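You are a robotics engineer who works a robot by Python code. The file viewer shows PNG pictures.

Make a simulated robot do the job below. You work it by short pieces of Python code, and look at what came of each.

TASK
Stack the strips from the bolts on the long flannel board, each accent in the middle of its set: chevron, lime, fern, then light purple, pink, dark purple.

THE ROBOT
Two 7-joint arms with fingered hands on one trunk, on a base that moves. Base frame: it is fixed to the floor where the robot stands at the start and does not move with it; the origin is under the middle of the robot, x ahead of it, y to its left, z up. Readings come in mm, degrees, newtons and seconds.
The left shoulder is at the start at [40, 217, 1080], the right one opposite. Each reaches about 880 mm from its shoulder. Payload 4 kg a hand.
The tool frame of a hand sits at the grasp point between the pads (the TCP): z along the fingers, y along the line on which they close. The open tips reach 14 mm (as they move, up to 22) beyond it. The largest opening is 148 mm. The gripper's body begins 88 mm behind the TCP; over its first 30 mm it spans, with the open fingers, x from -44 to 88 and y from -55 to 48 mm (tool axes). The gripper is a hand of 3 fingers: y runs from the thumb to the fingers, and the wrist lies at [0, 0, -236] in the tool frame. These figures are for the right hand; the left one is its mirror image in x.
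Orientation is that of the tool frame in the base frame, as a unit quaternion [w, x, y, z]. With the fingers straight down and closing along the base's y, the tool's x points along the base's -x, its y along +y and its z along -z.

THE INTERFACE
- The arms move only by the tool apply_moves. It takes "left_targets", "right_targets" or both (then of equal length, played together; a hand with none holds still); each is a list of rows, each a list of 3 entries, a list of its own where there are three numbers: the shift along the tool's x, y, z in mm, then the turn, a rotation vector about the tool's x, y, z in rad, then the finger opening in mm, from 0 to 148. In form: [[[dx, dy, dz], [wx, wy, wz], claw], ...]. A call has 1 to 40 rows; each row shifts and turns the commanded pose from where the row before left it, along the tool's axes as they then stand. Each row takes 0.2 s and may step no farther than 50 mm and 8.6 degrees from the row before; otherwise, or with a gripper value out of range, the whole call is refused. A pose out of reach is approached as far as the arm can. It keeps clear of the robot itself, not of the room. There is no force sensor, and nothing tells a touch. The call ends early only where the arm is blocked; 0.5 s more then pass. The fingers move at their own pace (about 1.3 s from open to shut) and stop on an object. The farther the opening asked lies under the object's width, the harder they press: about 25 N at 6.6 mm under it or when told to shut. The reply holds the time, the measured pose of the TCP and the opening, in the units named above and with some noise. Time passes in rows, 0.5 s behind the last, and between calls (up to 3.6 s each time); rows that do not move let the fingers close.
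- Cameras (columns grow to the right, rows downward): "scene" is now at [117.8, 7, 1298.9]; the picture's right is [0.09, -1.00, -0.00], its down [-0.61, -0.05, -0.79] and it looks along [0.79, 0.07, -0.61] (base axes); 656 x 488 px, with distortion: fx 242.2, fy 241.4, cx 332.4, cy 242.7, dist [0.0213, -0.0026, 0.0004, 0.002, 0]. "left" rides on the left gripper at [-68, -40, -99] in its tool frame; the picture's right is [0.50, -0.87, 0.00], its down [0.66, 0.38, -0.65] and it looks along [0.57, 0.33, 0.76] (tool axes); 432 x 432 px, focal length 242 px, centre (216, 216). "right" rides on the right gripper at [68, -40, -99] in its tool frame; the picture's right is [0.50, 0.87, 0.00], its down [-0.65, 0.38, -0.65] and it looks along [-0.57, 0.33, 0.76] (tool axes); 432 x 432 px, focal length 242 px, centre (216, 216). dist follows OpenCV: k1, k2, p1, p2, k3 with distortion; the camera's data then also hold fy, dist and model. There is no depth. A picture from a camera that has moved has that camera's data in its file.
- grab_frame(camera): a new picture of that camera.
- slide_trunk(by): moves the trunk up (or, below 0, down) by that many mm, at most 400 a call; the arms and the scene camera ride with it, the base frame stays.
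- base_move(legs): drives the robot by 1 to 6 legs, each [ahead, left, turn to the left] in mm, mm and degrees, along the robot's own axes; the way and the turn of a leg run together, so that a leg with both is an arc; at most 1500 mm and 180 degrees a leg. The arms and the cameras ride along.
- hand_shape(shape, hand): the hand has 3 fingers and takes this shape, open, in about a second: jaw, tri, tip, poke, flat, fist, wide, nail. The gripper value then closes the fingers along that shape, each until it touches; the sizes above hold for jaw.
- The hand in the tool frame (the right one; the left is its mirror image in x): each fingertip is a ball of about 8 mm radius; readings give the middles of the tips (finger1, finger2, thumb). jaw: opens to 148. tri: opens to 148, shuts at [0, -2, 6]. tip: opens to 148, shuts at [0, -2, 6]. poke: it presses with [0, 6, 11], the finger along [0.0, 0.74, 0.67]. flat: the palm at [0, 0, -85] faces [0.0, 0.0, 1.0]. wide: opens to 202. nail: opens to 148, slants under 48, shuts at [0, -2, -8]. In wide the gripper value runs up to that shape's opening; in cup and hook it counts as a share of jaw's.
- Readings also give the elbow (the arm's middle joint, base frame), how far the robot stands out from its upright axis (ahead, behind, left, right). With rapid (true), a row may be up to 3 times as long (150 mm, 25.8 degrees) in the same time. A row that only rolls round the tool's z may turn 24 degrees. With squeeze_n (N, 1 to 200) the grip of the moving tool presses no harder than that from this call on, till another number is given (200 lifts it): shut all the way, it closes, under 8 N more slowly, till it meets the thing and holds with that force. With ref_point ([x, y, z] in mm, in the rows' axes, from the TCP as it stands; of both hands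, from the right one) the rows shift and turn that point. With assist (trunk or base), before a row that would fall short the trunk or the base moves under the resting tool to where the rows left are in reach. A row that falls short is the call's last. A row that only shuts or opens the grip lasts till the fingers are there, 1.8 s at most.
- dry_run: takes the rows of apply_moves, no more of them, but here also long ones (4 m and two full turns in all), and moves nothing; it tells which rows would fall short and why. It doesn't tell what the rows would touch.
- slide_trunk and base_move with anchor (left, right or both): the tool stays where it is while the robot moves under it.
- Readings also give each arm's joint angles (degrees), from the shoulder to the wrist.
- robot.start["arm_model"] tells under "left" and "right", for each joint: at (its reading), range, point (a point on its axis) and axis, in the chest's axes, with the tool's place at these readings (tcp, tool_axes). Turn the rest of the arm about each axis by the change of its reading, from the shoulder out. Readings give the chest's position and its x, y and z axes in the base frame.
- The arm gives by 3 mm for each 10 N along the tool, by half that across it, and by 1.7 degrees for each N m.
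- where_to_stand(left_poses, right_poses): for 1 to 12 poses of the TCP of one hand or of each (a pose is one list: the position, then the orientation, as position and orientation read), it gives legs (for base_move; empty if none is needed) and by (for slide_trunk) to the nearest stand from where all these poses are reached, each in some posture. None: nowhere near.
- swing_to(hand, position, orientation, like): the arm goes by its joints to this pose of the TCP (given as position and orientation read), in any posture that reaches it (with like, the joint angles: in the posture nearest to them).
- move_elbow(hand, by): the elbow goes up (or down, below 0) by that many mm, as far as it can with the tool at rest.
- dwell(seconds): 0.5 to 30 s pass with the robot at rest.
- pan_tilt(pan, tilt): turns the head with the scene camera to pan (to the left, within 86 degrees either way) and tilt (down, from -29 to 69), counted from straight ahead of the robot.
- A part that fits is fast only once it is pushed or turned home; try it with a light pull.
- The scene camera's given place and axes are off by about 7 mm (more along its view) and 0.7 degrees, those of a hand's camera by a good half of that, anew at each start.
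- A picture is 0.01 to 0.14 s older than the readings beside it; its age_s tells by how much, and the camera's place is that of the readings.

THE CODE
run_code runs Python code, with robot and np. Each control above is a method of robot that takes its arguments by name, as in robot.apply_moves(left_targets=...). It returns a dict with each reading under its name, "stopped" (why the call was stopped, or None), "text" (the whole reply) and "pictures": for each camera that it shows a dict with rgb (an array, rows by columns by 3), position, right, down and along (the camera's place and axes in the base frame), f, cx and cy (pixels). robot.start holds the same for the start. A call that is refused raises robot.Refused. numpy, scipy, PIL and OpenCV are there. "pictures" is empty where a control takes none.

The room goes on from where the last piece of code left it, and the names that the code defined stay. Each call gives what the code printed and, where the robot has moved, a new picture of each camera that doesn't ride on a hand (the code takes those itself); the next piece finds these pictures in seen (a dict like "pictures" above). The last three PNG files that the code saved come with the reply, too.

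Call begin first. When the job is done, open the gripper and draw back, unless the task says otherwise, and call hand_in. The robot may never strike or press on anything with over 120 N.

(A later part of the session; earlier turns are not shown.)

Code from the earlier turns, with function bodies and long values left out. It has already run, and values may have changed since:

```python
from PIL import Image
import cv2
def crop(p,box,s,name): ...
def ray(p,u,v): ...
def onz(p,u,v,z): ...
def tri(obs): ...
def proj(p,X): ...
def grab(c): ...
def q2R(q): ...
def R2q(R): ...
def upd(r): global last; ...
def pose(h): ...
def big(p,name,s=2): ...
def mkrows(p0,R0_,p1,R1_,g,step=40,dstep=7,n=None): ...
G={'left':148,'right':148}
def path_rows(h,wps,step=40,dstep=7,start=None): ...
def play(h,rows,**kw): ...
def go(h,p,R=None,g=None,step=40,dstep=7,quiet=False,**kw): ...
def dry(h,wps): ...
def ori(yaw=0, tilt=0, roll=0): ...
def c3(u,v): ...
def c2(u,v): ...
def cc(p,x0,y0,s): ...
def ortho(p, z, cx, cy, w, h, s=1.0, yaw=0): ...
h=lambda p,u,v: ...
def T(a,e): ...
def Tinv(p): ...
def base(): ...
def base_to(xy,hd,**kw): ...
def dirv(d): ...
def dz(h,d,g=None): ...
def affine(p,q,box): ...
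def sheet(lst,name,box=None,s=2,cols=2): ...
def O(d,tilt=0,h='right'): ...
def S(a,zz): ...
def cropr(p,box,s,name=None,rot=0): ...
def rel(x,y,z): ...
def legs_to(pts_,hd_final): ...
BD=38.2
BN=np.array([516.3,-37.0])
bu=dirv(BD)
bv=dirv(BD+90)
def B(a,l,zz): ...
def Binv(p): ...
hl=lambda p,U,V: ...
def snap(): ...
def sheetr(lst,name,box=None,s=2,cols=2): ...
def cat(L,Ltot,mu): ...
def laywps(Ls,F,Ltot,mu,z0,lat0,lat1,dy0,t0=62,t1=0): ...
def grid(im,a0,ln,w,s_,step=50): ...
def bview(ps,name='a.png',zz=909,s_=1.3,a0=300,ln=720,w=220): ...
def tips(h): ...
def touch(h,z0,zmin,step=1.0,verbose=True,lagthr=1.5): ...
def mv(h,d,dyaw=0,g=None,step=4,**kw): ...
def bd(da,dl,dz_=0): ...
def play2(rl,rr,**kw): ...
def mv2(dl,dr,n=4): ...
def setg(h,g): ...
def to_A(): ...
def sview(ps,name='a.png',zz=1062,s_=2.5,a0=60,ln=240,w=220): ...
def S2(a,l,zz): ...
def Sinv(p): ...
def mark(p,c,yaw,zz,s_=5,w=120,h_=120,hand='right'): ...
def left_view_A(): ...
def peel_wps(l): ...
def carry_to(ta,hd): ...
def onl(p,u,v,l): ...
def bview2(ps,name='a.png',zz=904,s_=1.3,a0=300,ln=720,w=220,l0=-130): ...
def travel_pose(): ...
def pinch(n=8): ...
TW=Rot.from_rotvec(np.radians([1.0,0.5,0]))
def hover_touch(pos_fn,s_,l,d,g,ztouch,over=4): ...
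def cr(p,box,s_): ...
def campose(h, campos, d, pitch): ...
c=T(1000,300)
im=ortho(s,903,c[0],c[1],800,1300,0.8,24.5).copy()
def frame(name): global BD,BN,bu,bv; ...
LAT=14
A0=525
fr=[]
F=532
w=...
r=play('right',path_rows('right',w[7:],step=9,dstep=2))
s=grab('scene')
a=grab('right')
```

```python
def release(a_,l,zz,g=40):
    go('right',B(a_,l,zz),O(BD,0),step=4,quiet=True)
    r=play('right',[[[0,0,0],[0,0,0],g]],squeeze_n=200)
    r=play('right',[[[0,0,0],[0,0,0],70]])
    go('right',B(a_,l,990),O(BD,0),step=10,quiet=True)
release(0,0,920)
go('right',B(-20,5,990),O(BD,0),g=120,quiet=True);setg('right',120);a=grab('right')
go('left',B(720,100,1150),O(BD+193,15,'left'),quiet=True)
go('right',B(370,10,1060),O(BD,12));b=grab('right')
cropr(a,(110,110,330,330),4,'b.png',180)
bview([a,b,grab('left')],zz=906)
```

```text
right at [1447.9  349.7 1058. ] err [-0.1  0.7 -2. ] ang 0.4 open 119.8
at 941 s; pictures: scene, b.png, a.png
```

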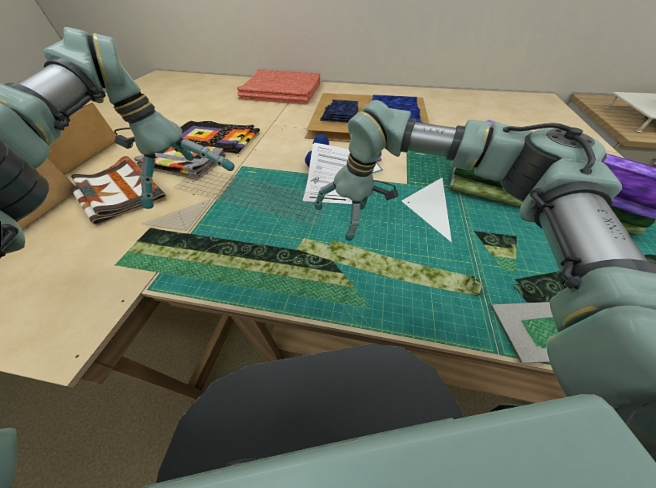

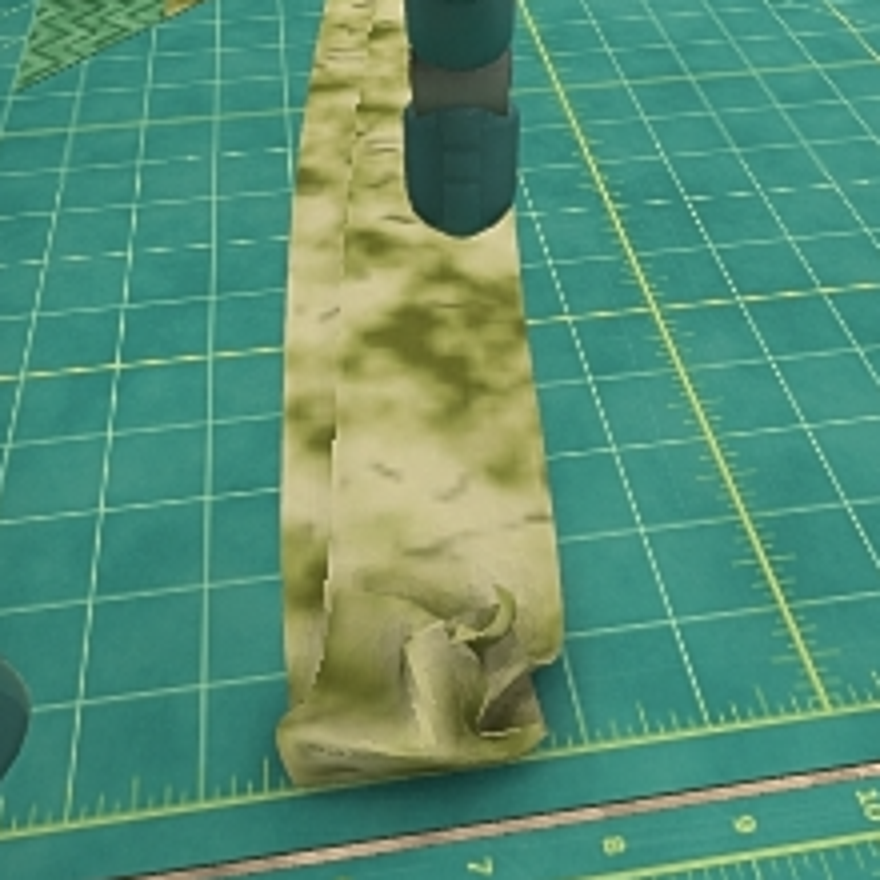

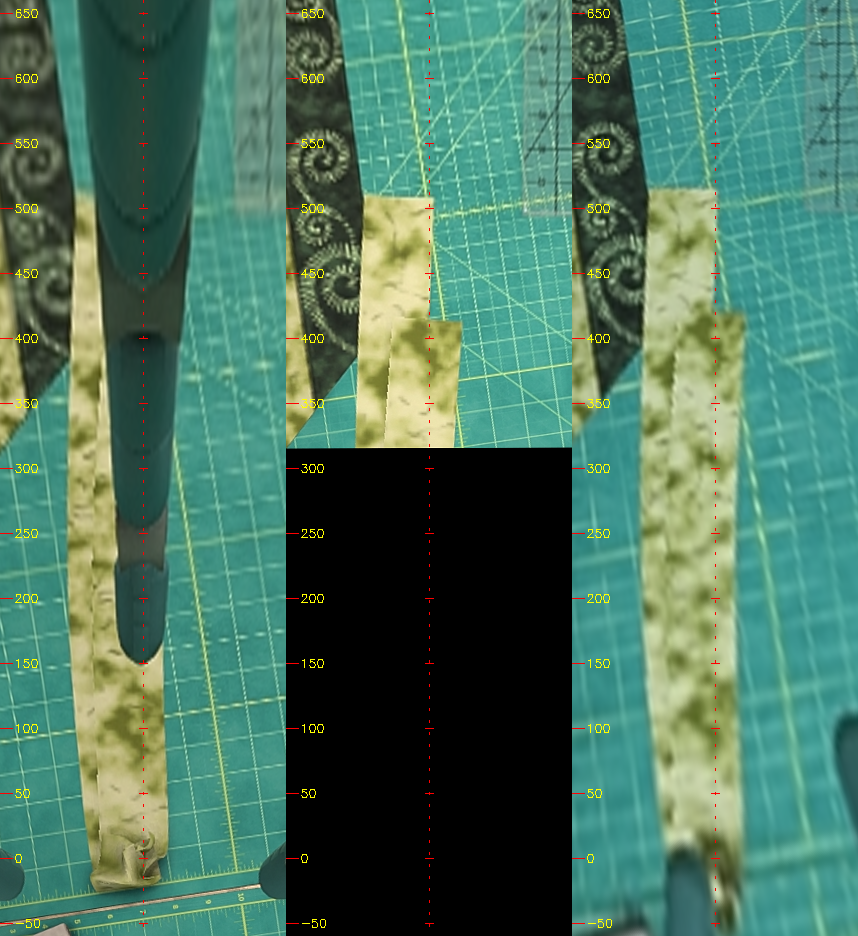

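```python
def down_touch(h,a_,l,d,tilt,zt,over=1.5,g=16):
    R=O(d,tilt,h)
    if G[h]!=g: setg(h,g)
    go(h,B(a_,l,zt+35),R,step=25,quiet=True);go(h,B(a_,l,zt+5),R,step=8,quiet=True)
    z=zt+5;out=[]
    while z>zt-over+1e-6:
        st=min(1.5,z-(zt-over));r=dz(h,-st);z-=st;out.append((round(z,1),round(r[h+'_position'][2]-z,1)))
    print(h,out)
down_touch('right',403,1,BD-3,15,919.5,over=1.5)
fr=[]
r=mv('right',bd(45,2),1);snap()
r=mv('right',bd(43,14),1);snap();print(Binv(r['right_position']))
mv('right',bd(0,0,40),step=8)
go('right',B(370,10,1060),O(BD,12),g=120,quiet=True);b=grab('right')
go('right',B(0,10,1060),O(BD,0),quiet=True);go('right',B(0,10,985),O(BD,0),quiet=True);a=grab('right')
cropr(a,(110,110,330,330),4,'b.png',180)
bview(fr+[b,a],zz=906)
```

```text
right [(923.0, 1.3), (921.5, -0.6), (920.0, 0.8), (918.5, 1.4), (918.0, 1.7)]
[489.6  16.9 919. ]
at 962 s; pictures: scene, b.png, a.png
```

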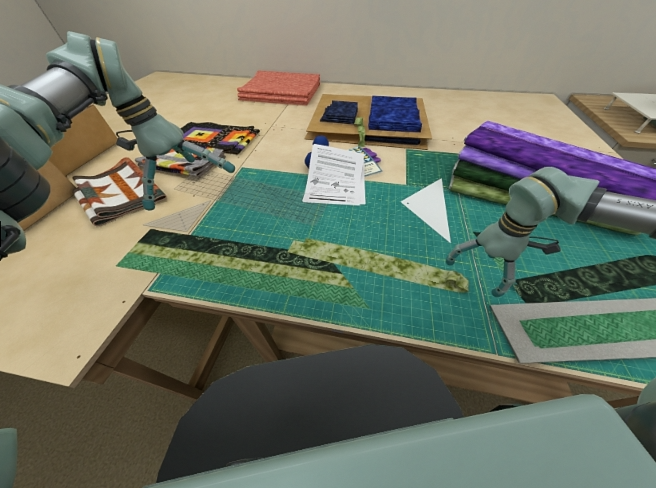

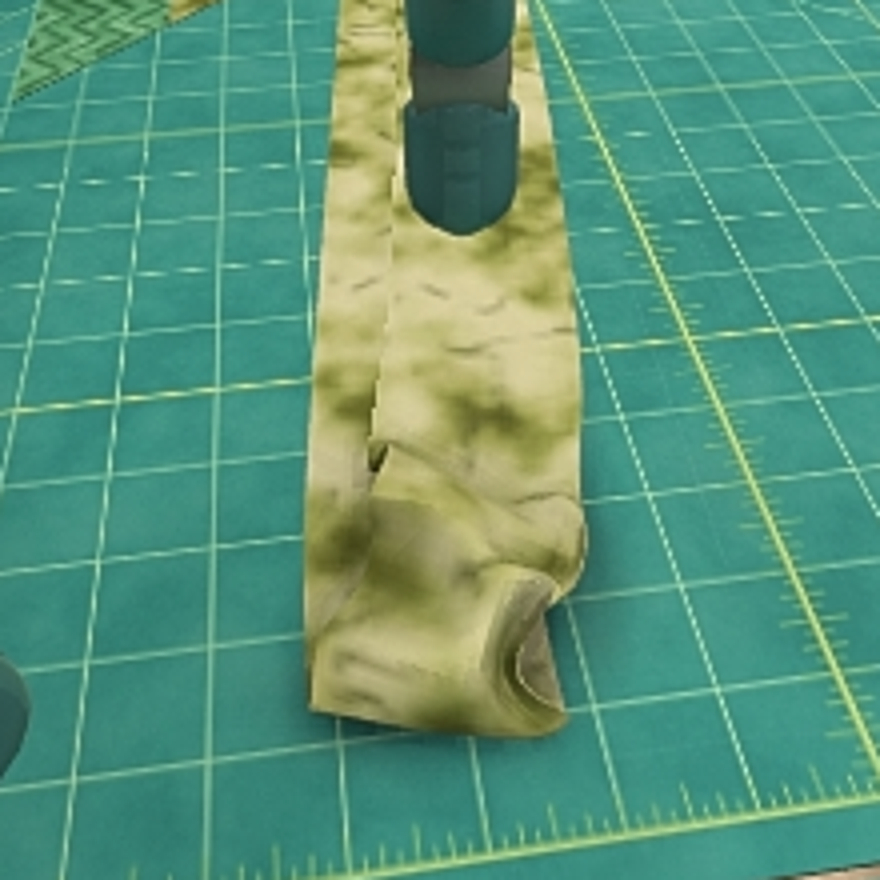

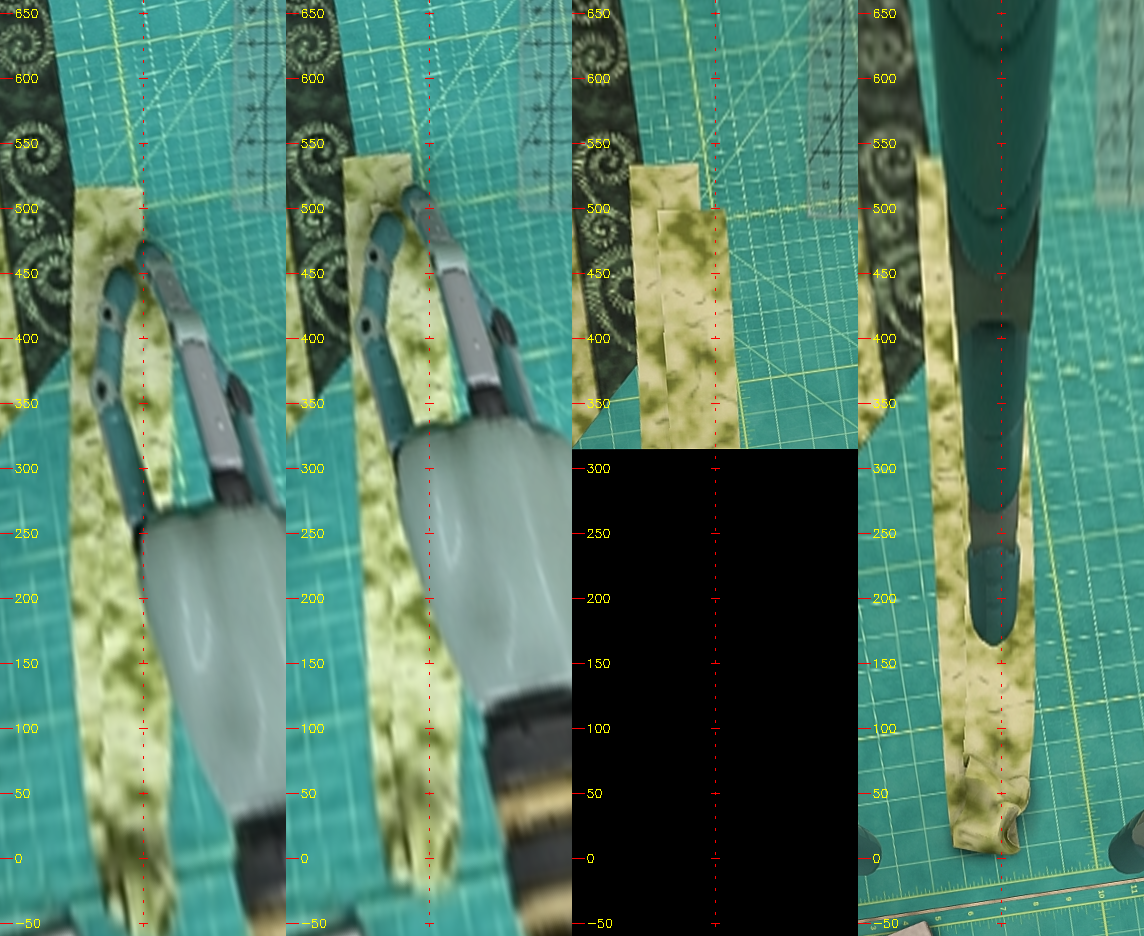

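```python
go('left',B(600,120,1150),O(-65,25,'left'),quiet=True)
upd(robot.hand_shape(shape='jaw',hand='left'));G['left']=148;setg('left',14)
dry('left',[(B(475,-6,960),O(BD-90,28,'left')),(B(475,-6,921),O(BD-90,28,'left')),(B(510,-6,921),O(BD-90,28,'left'))])
down_touch('right',15,11,BD,20,921,over=3.5,g=18)
a=grab('right')
down_touch('left',474,-3,BD-90,28,921,over=1.5,g=14)
l=grab('left');print([Binv(t) for t in tips('left')],[Binv(t) for t in tips('right')])
sheetr([a,l],'a.png',(66,120,366,366),2)
```

```text
every row is in reach
left fingertips at the last pose, as now bent (base frame): [[1574.0, 372.0, 913.0], [1590.0, 358.0, 922.0], [1597.0, 380.0, 911.0]]
right [(924.5, -1.7), (923.0, -0.8), (921.5, -0.1), (920.0, 0.5), (918.5, 1.9), (917.5, 2.6)]
left [(924.5, -0.3), (923.0, 1.9), (921.5, 0.4), (920.0, 0.5), (919.5, 0.9)]
[array([460.3,   0.2, 912.2]), array([472.8, -19. , 921.6]), array([486.1,   0.4, 911.5])] [array([  7.9,  25.8, 911.6]), array([ 31.7,  10.9, 920.8]), array([  9.1,  -3.6, 912.5])]
at 985 s; pictures: scene, a.png
```

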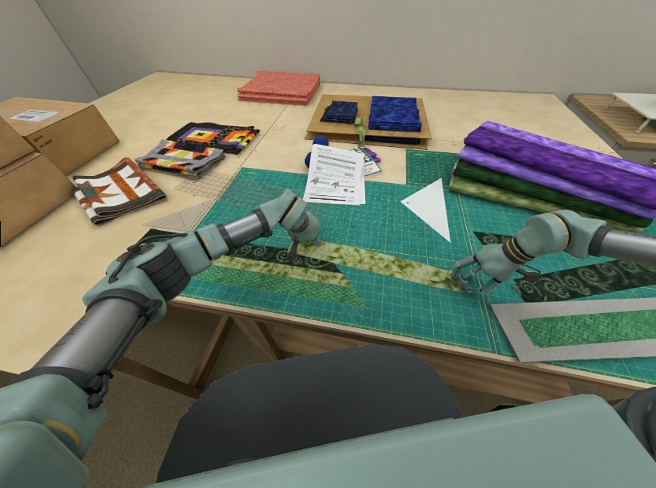

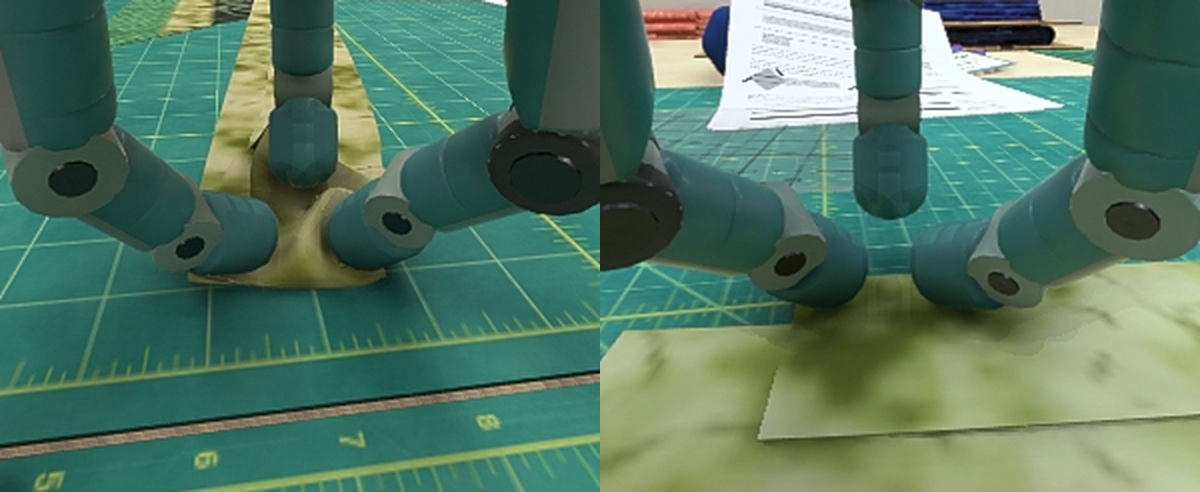

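```python
dz('left',-1);A=[];Lf=[]
for i in range(3):
    r=mv('left',bd(10,2),step=3);A.append(grab('right'));Lf.append(grab('left'));print(Binv(r['left_position']))
sheetr(A+Lf,'a.png',(116,120,316,330),2.1,3)
```

```text
[483.   -1.6 919.4]
[494.1   0.9 920. ]
[503.    1.7 921.5]
at 989 s; pictures: scene, a.png
```

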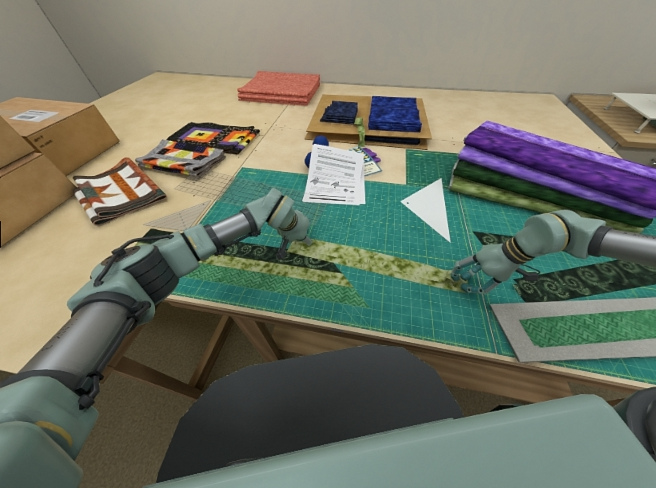

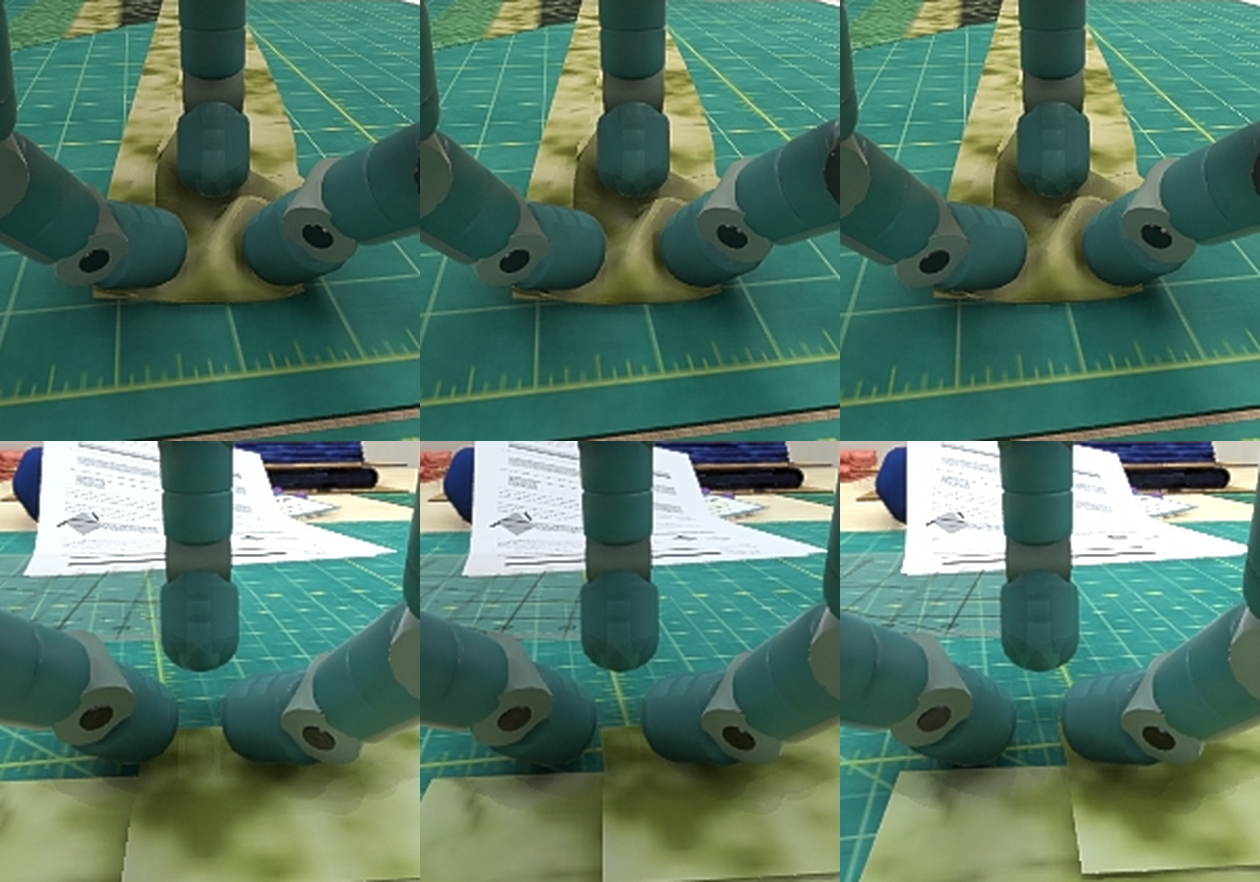

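```python
mv2(bd(0,0,40),bd(0,0,40),n=5)
go('left',B(450,50,1080),O(BD-90,20,'left'),quiet=True);go('right',B(20,20,1080),O(BD,10),quiet=True)
r=upd(robot.base_move(legs=legs_to([T(990,-335)],-65)));print(base(),Tinv(base()),r['stopped'])
upd(robot.pan_tilt(pan=0,tilt=50))
dry('left',[(B(150,20,1000),O(BD+205,25,'left')),(B(130,15,921),O(BD+205,25,'left'))])
go('left',B(300,40,1100),O(BD+205,25,'left'),quiet=True)
go('right',B(0,10,1060),O(BD,0),g=120,quiet=True);go('right',B(0,10,985),O(BD,0),quiet=True);a=grab('right')
cropr(a,(110,110,330,330),4,'b.png',180)
bview([a],zz=908,a0=90,ln=240,s_=3)
```

```text
[1075.1  813.   -64.7] [ 991.1 -334. ] None
every row is in reach
left fingertips at the last pose, as now bent (base frame): [[1210.0, 297.0, 912.0], [1203.0, 274.0, 922.0], [1227.0, 278.0, 912.0]]
at 1003 s; pictures: scene, b.png, a.png
```

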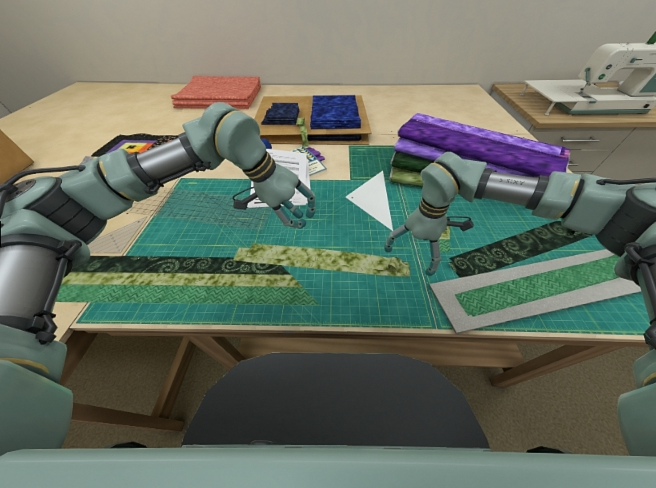

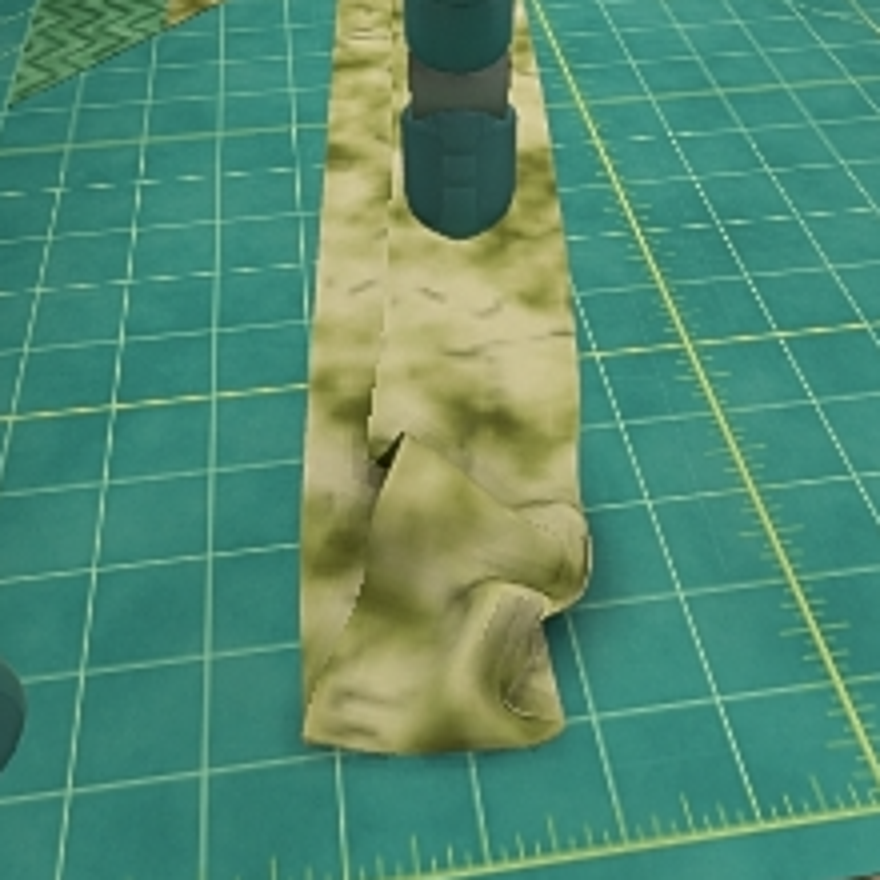

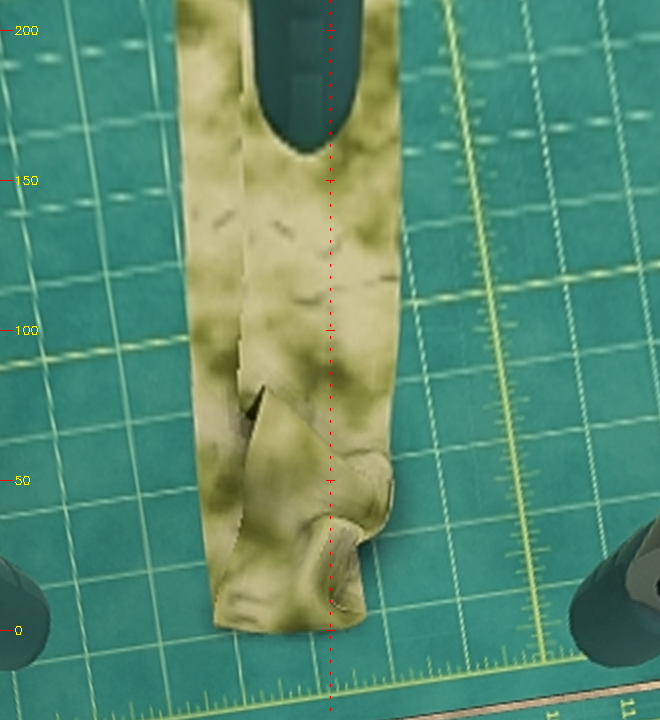

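```python
down_touch('left',140,13,BD+200,25,921,over=4,g=16)
down_touch('right',22,14,BD,20,921,over=3,g=18)
A=[grab('right')]
for i in range(5):
    r=mv('right',bd(-8,1),step=3);A.append(grab('right'))
print(Binv(r['right_position']))
sheetr(A,'a.png',(116,140,316,330),2.1,3)
```

```text
left [(924.5, 0.3), (923.0, 1.5), (921.5, -0.2), (920.0, 0.8), (918.5, 2.6), (917.0, 3.7)]
right [(924.5, 0.5), (923.0, 0.1), (921.5, -0.9), (920.0, 1.3), (918.5, 0.4), (918.0, 0.6)]
[-16.5  15.9 920.9]
at 1026 s; pictures: scene, a.png
```

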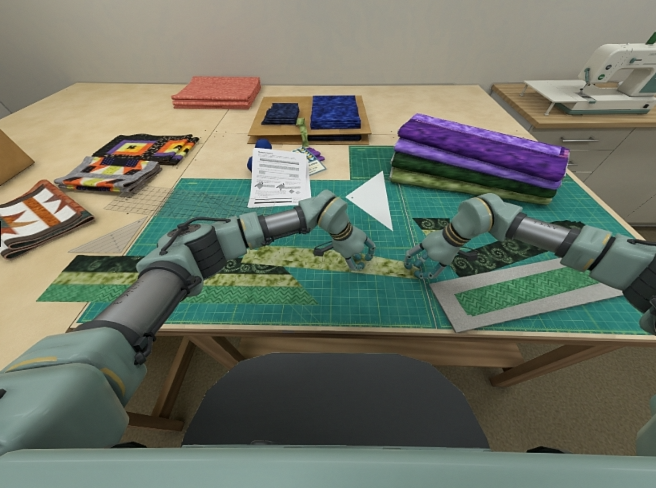

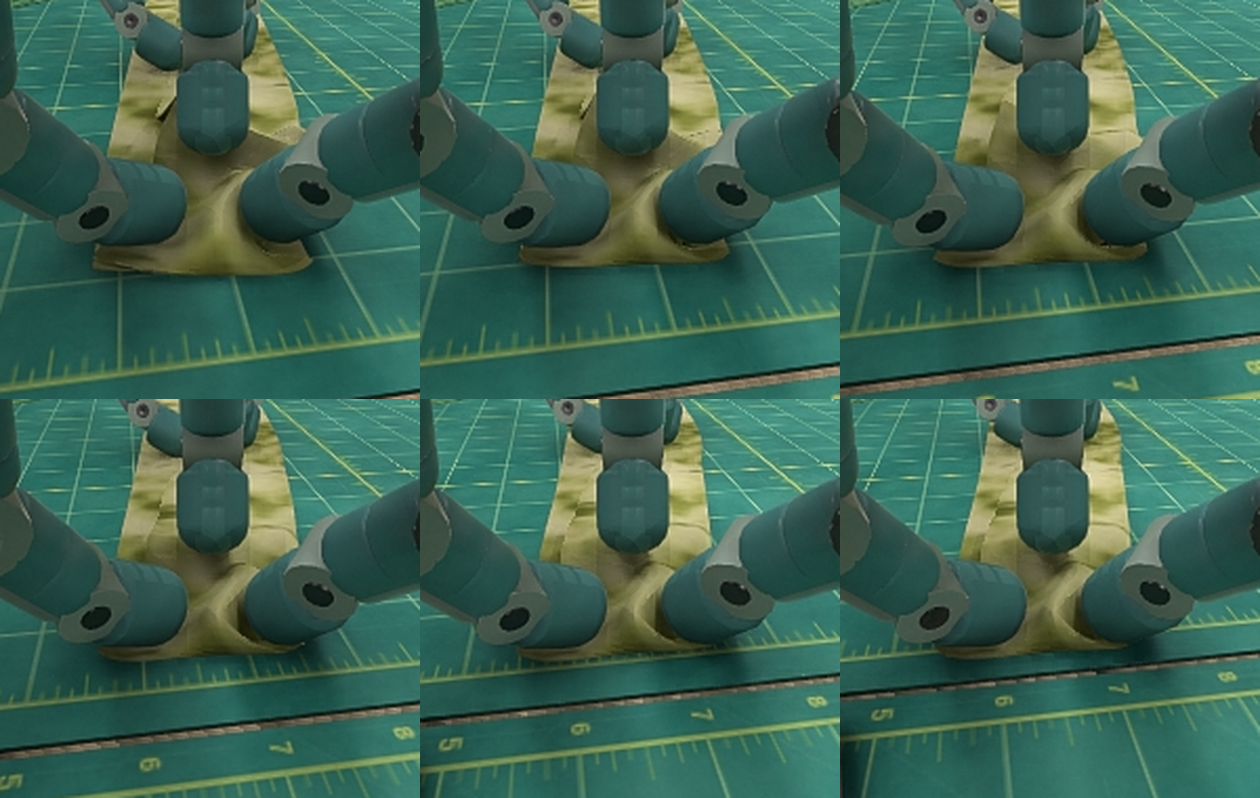

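```python
def survey(a_near=-20,l_near=12,l_far=25,zz=906,a_far=480):
    go('left',B(a_far,l_far,1090),O(BD+190,5,'left'),g=120,quiet=True);setg('left',120);l=grab('left')
    go('right',B(a_near,l_near,1000),O(BD,5),g=120,quiet=True);setg('right',120)
    go('right',B(a_near,l_near,975),O(BD,5),quiet=True);a=grab('right')
    cropr(a,(110,110,330,330),4,'b.png',180)
    bview([l,a,grab('scene')],zz=zz)
mv2(bd(0,0,40),bd(0,0,40),n=5)
survey(-30)
```

```text
at 1033 s; pictures: scene, b.png, a.png
```

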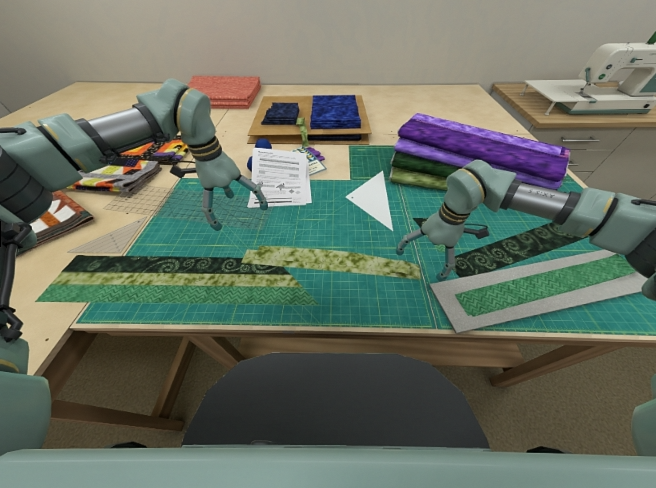

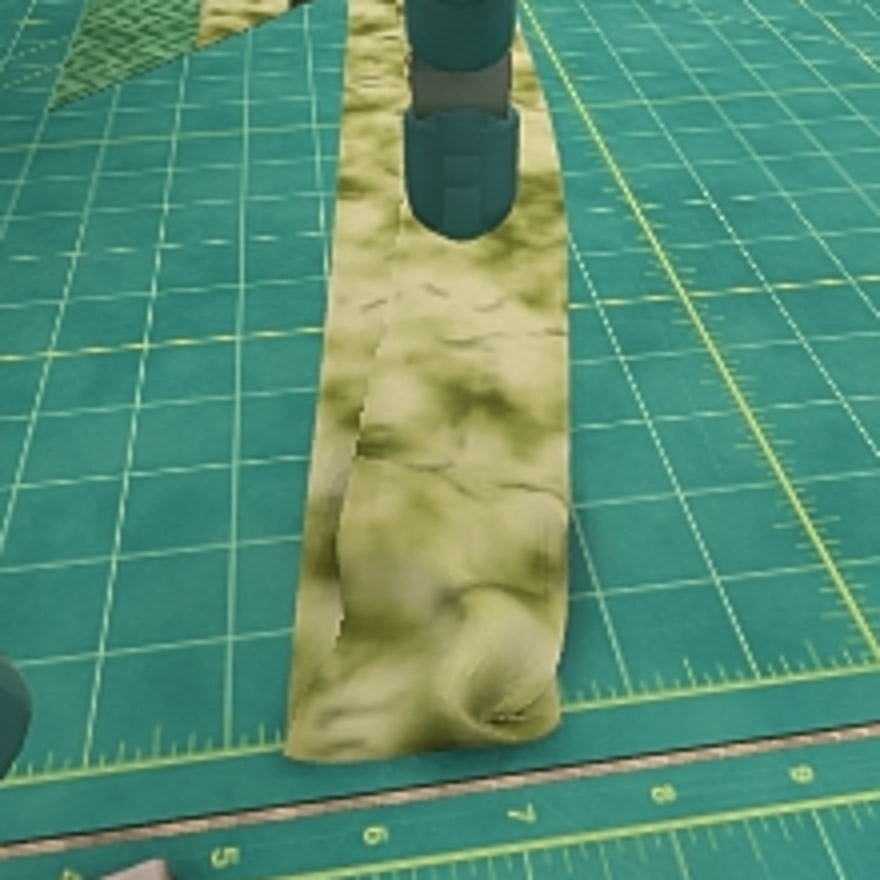

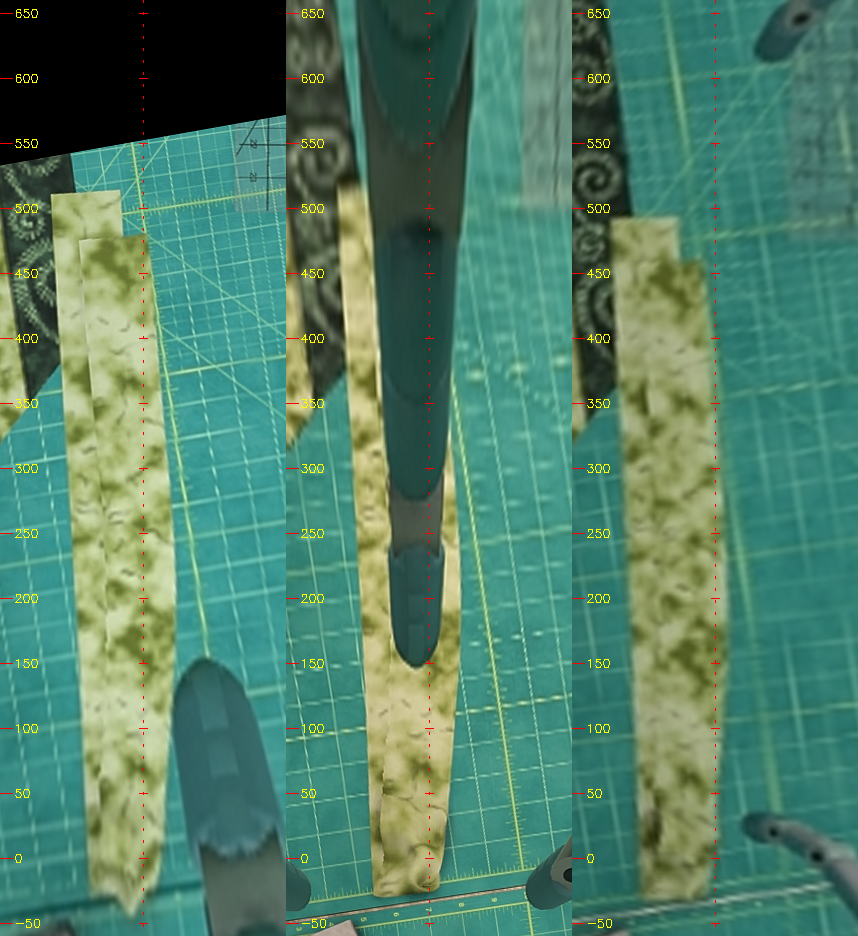

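```python
down_touch('left',445,0,BD-88,28,920.5,over=2.5,g=14)
A=[grab('left')];Rr=[grab('right')]
for i in range(2):
    r=mv('left',bd(14,2),step=3);A.append(grab('left'));Rr.append(grab('right'))
sheetr(A+Rr,'c.png',(116,120,316,330),2.1,3)
mv('left',bd(0,0,40),step=8)
survey(-25)
```

```text
left [(924.0, 0.3), (922.5, -0.5), (921.0, -0.3), (919.5, 0.9), (918.0, 1.9)]
at 1052 s; pictures: scene, c.png, b.png, a.png
```

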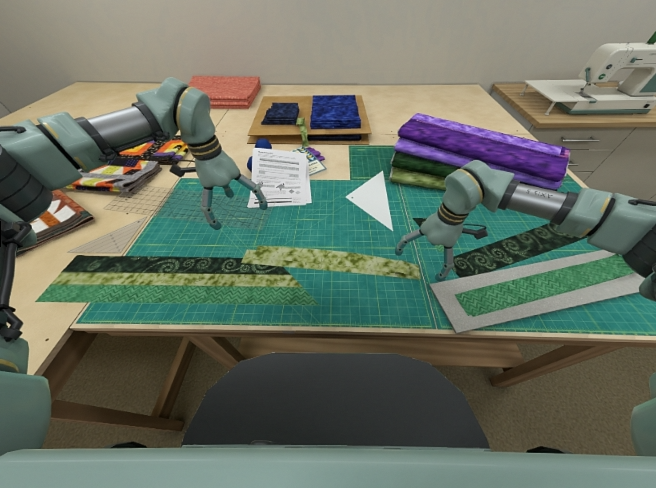

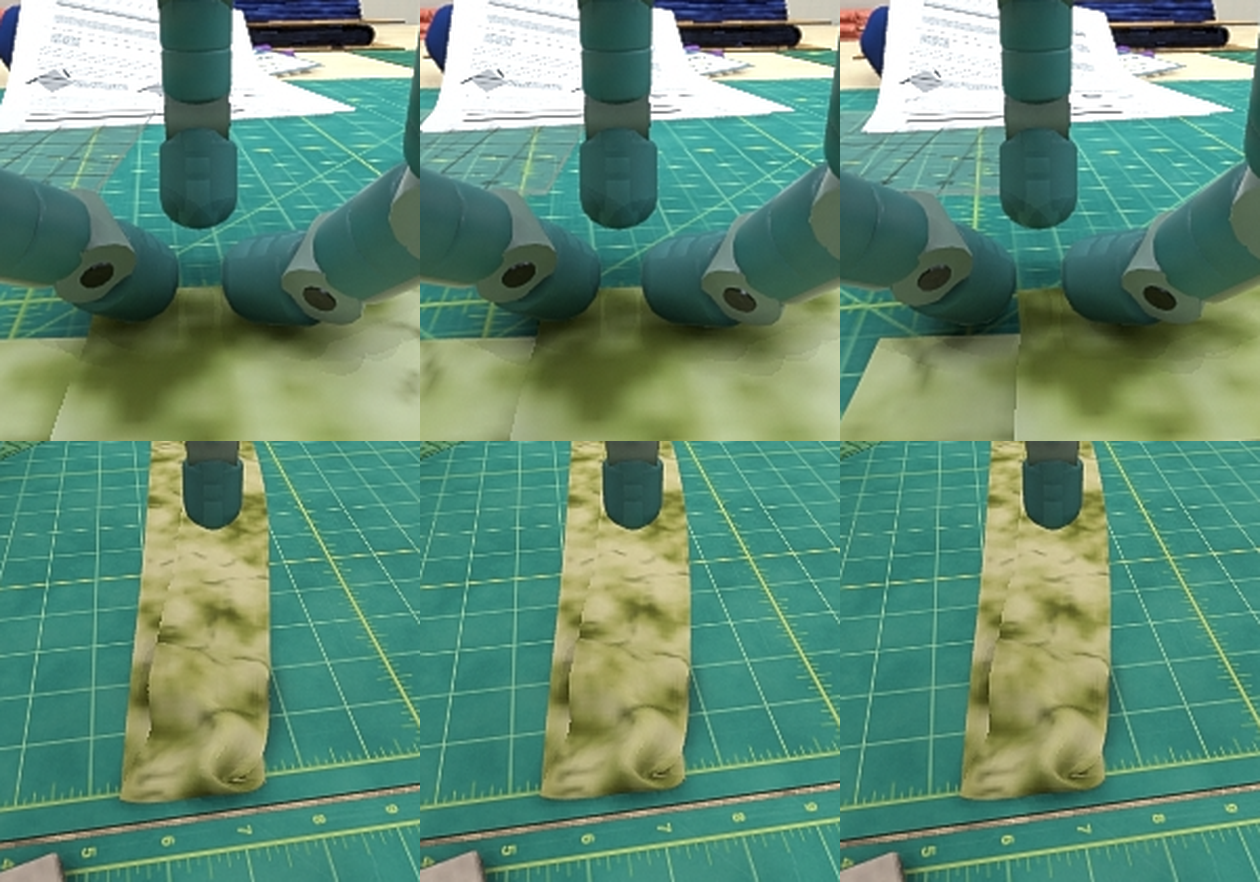

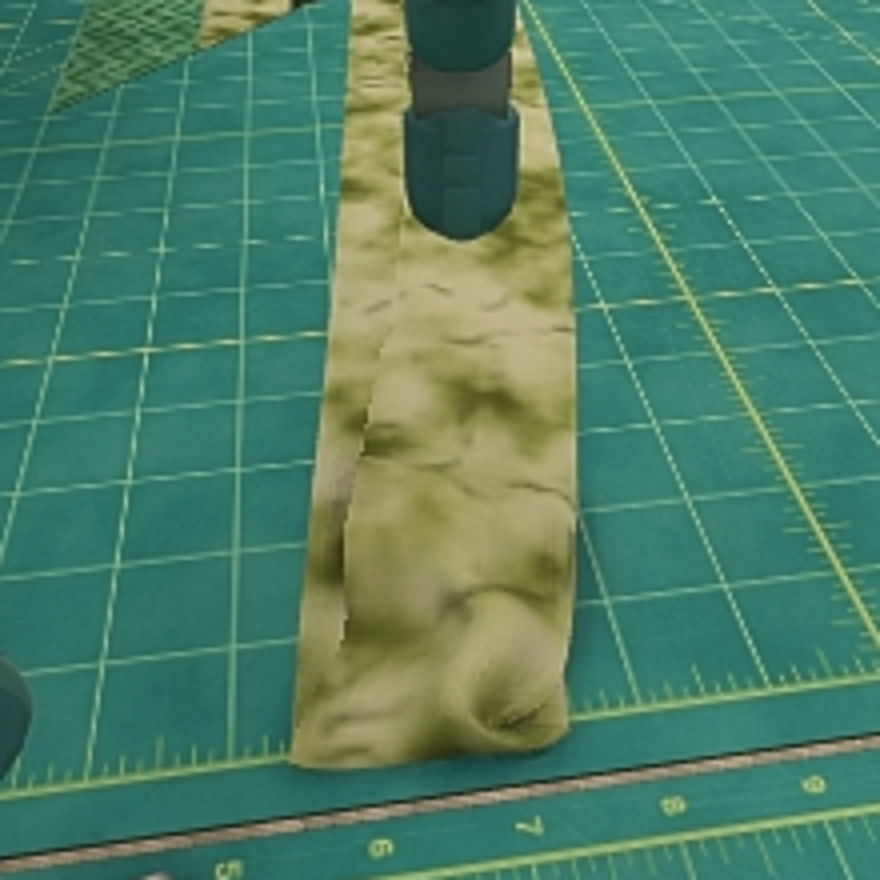

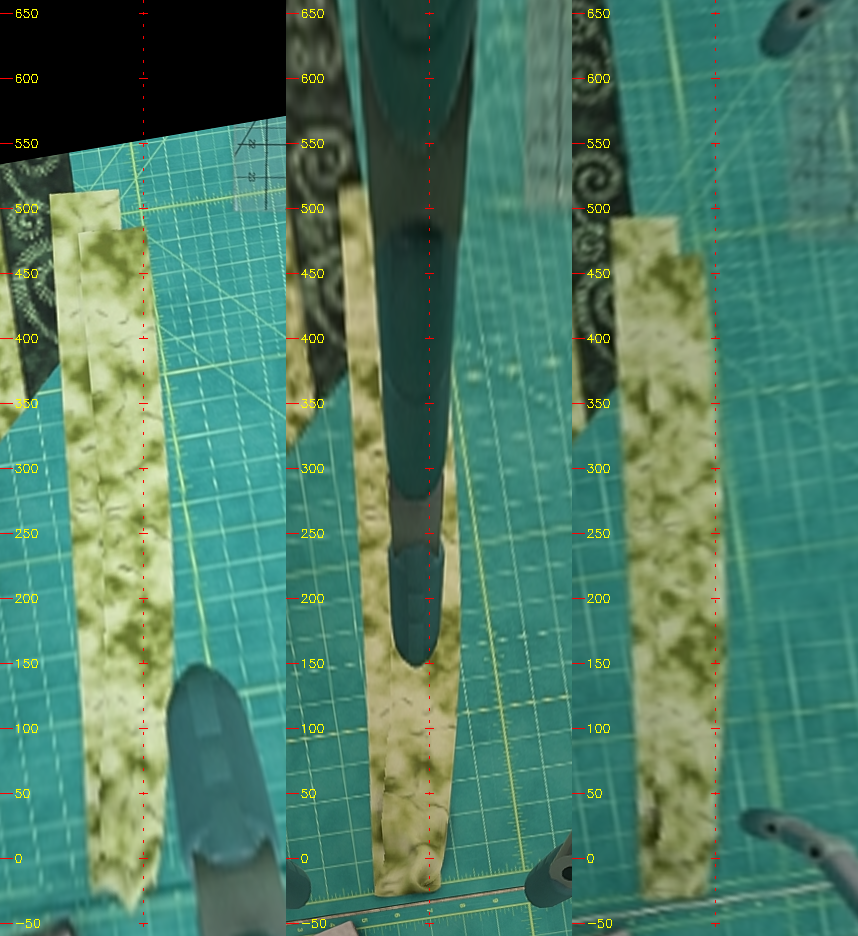

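```python
down_touch('left',448,5,BD-86,12,919,over=2.5,g=14)
print([Binv(t) for t in tips('left')])
A=[grab('left')];Rr=[grab('right')]
for i in range(2):
    r=mv('left',bd(13,2),step=3);A.append(grab('left'));Rr.append(grab('right'))
sheetr(A+Rr,'c.png',(116,120,316,330),2.1,3)
mv('left',bd(0,0,40),step=8)
survey(-25)
```

```text
left [(922.5, -1.8), (921.0, -0.9), (919.5, -1.1), (918.0, 0.1), (916.5, 3.3)]
[array([435.2,  11.3, 913. ]), array([450.5,  -9.7, 917. ]), array([462.1,  12.8, 912.4])]
at 1071 s; pictures: scene, c.png, b.png, a.png
```

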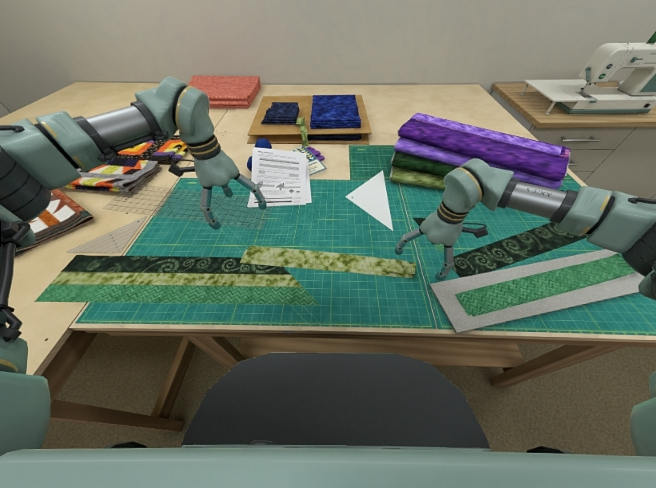

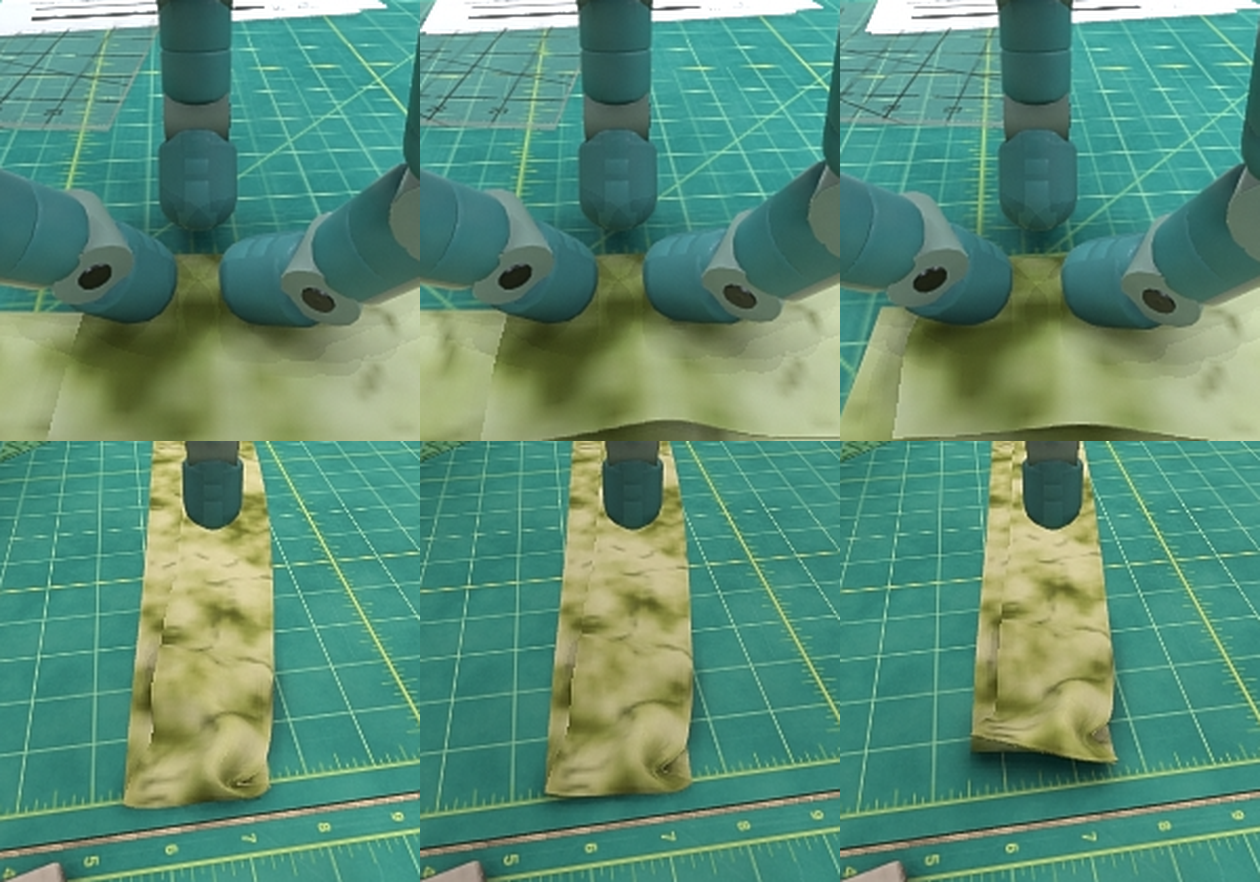

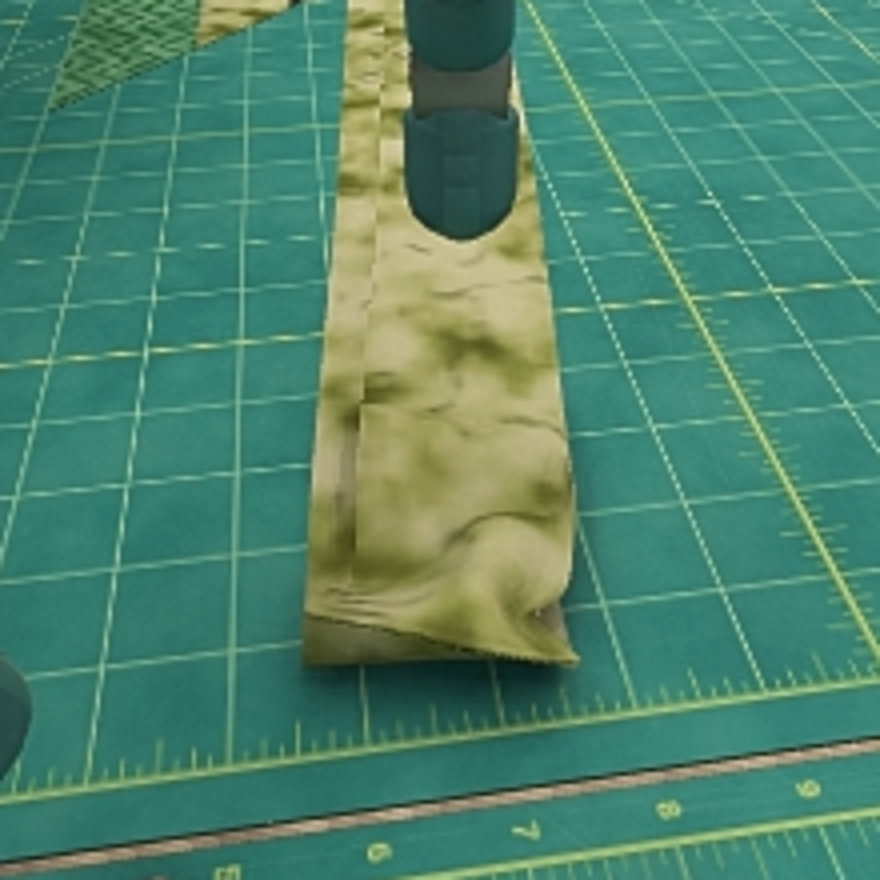

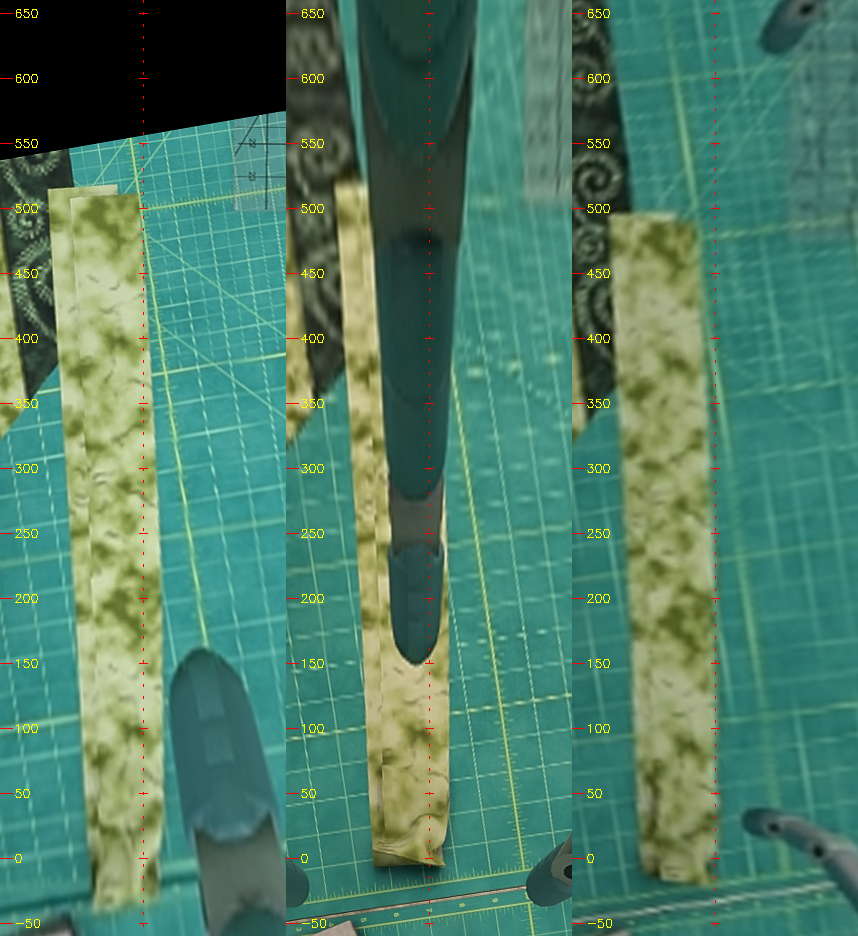

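```python
go('left',B(420,120,1150),O(BD+200,25,'left'),quiet=True)
setg('right',34)
go('right',B(-11,18,950),O(BD+2,0)*TW,step=15);go('right',B(-11,18,928),O(BD+2,0)*TW,step=5)
a=grab('right')
zc=touch('right',928,917)
b=grab('right')
sheetr([a,b],'a.png',(116,140,316,330),3)
```

```text
right at [1081.1  249.9  948.9] err [ 1.   0.2 -1.1] ang 0.4 open 34.3
right at [1080.9  250.9  928.2] err [0.8 1.2 0.2] ang 0.5 open 34.3
927.0 lag 1.9 scale 0.31 [0. 0. 0.] 34.3
926.0 lag 1.6 scale 0.95 [0. 0. 0.] 34.3
at 1078 s; pictures: scene, a.png
```

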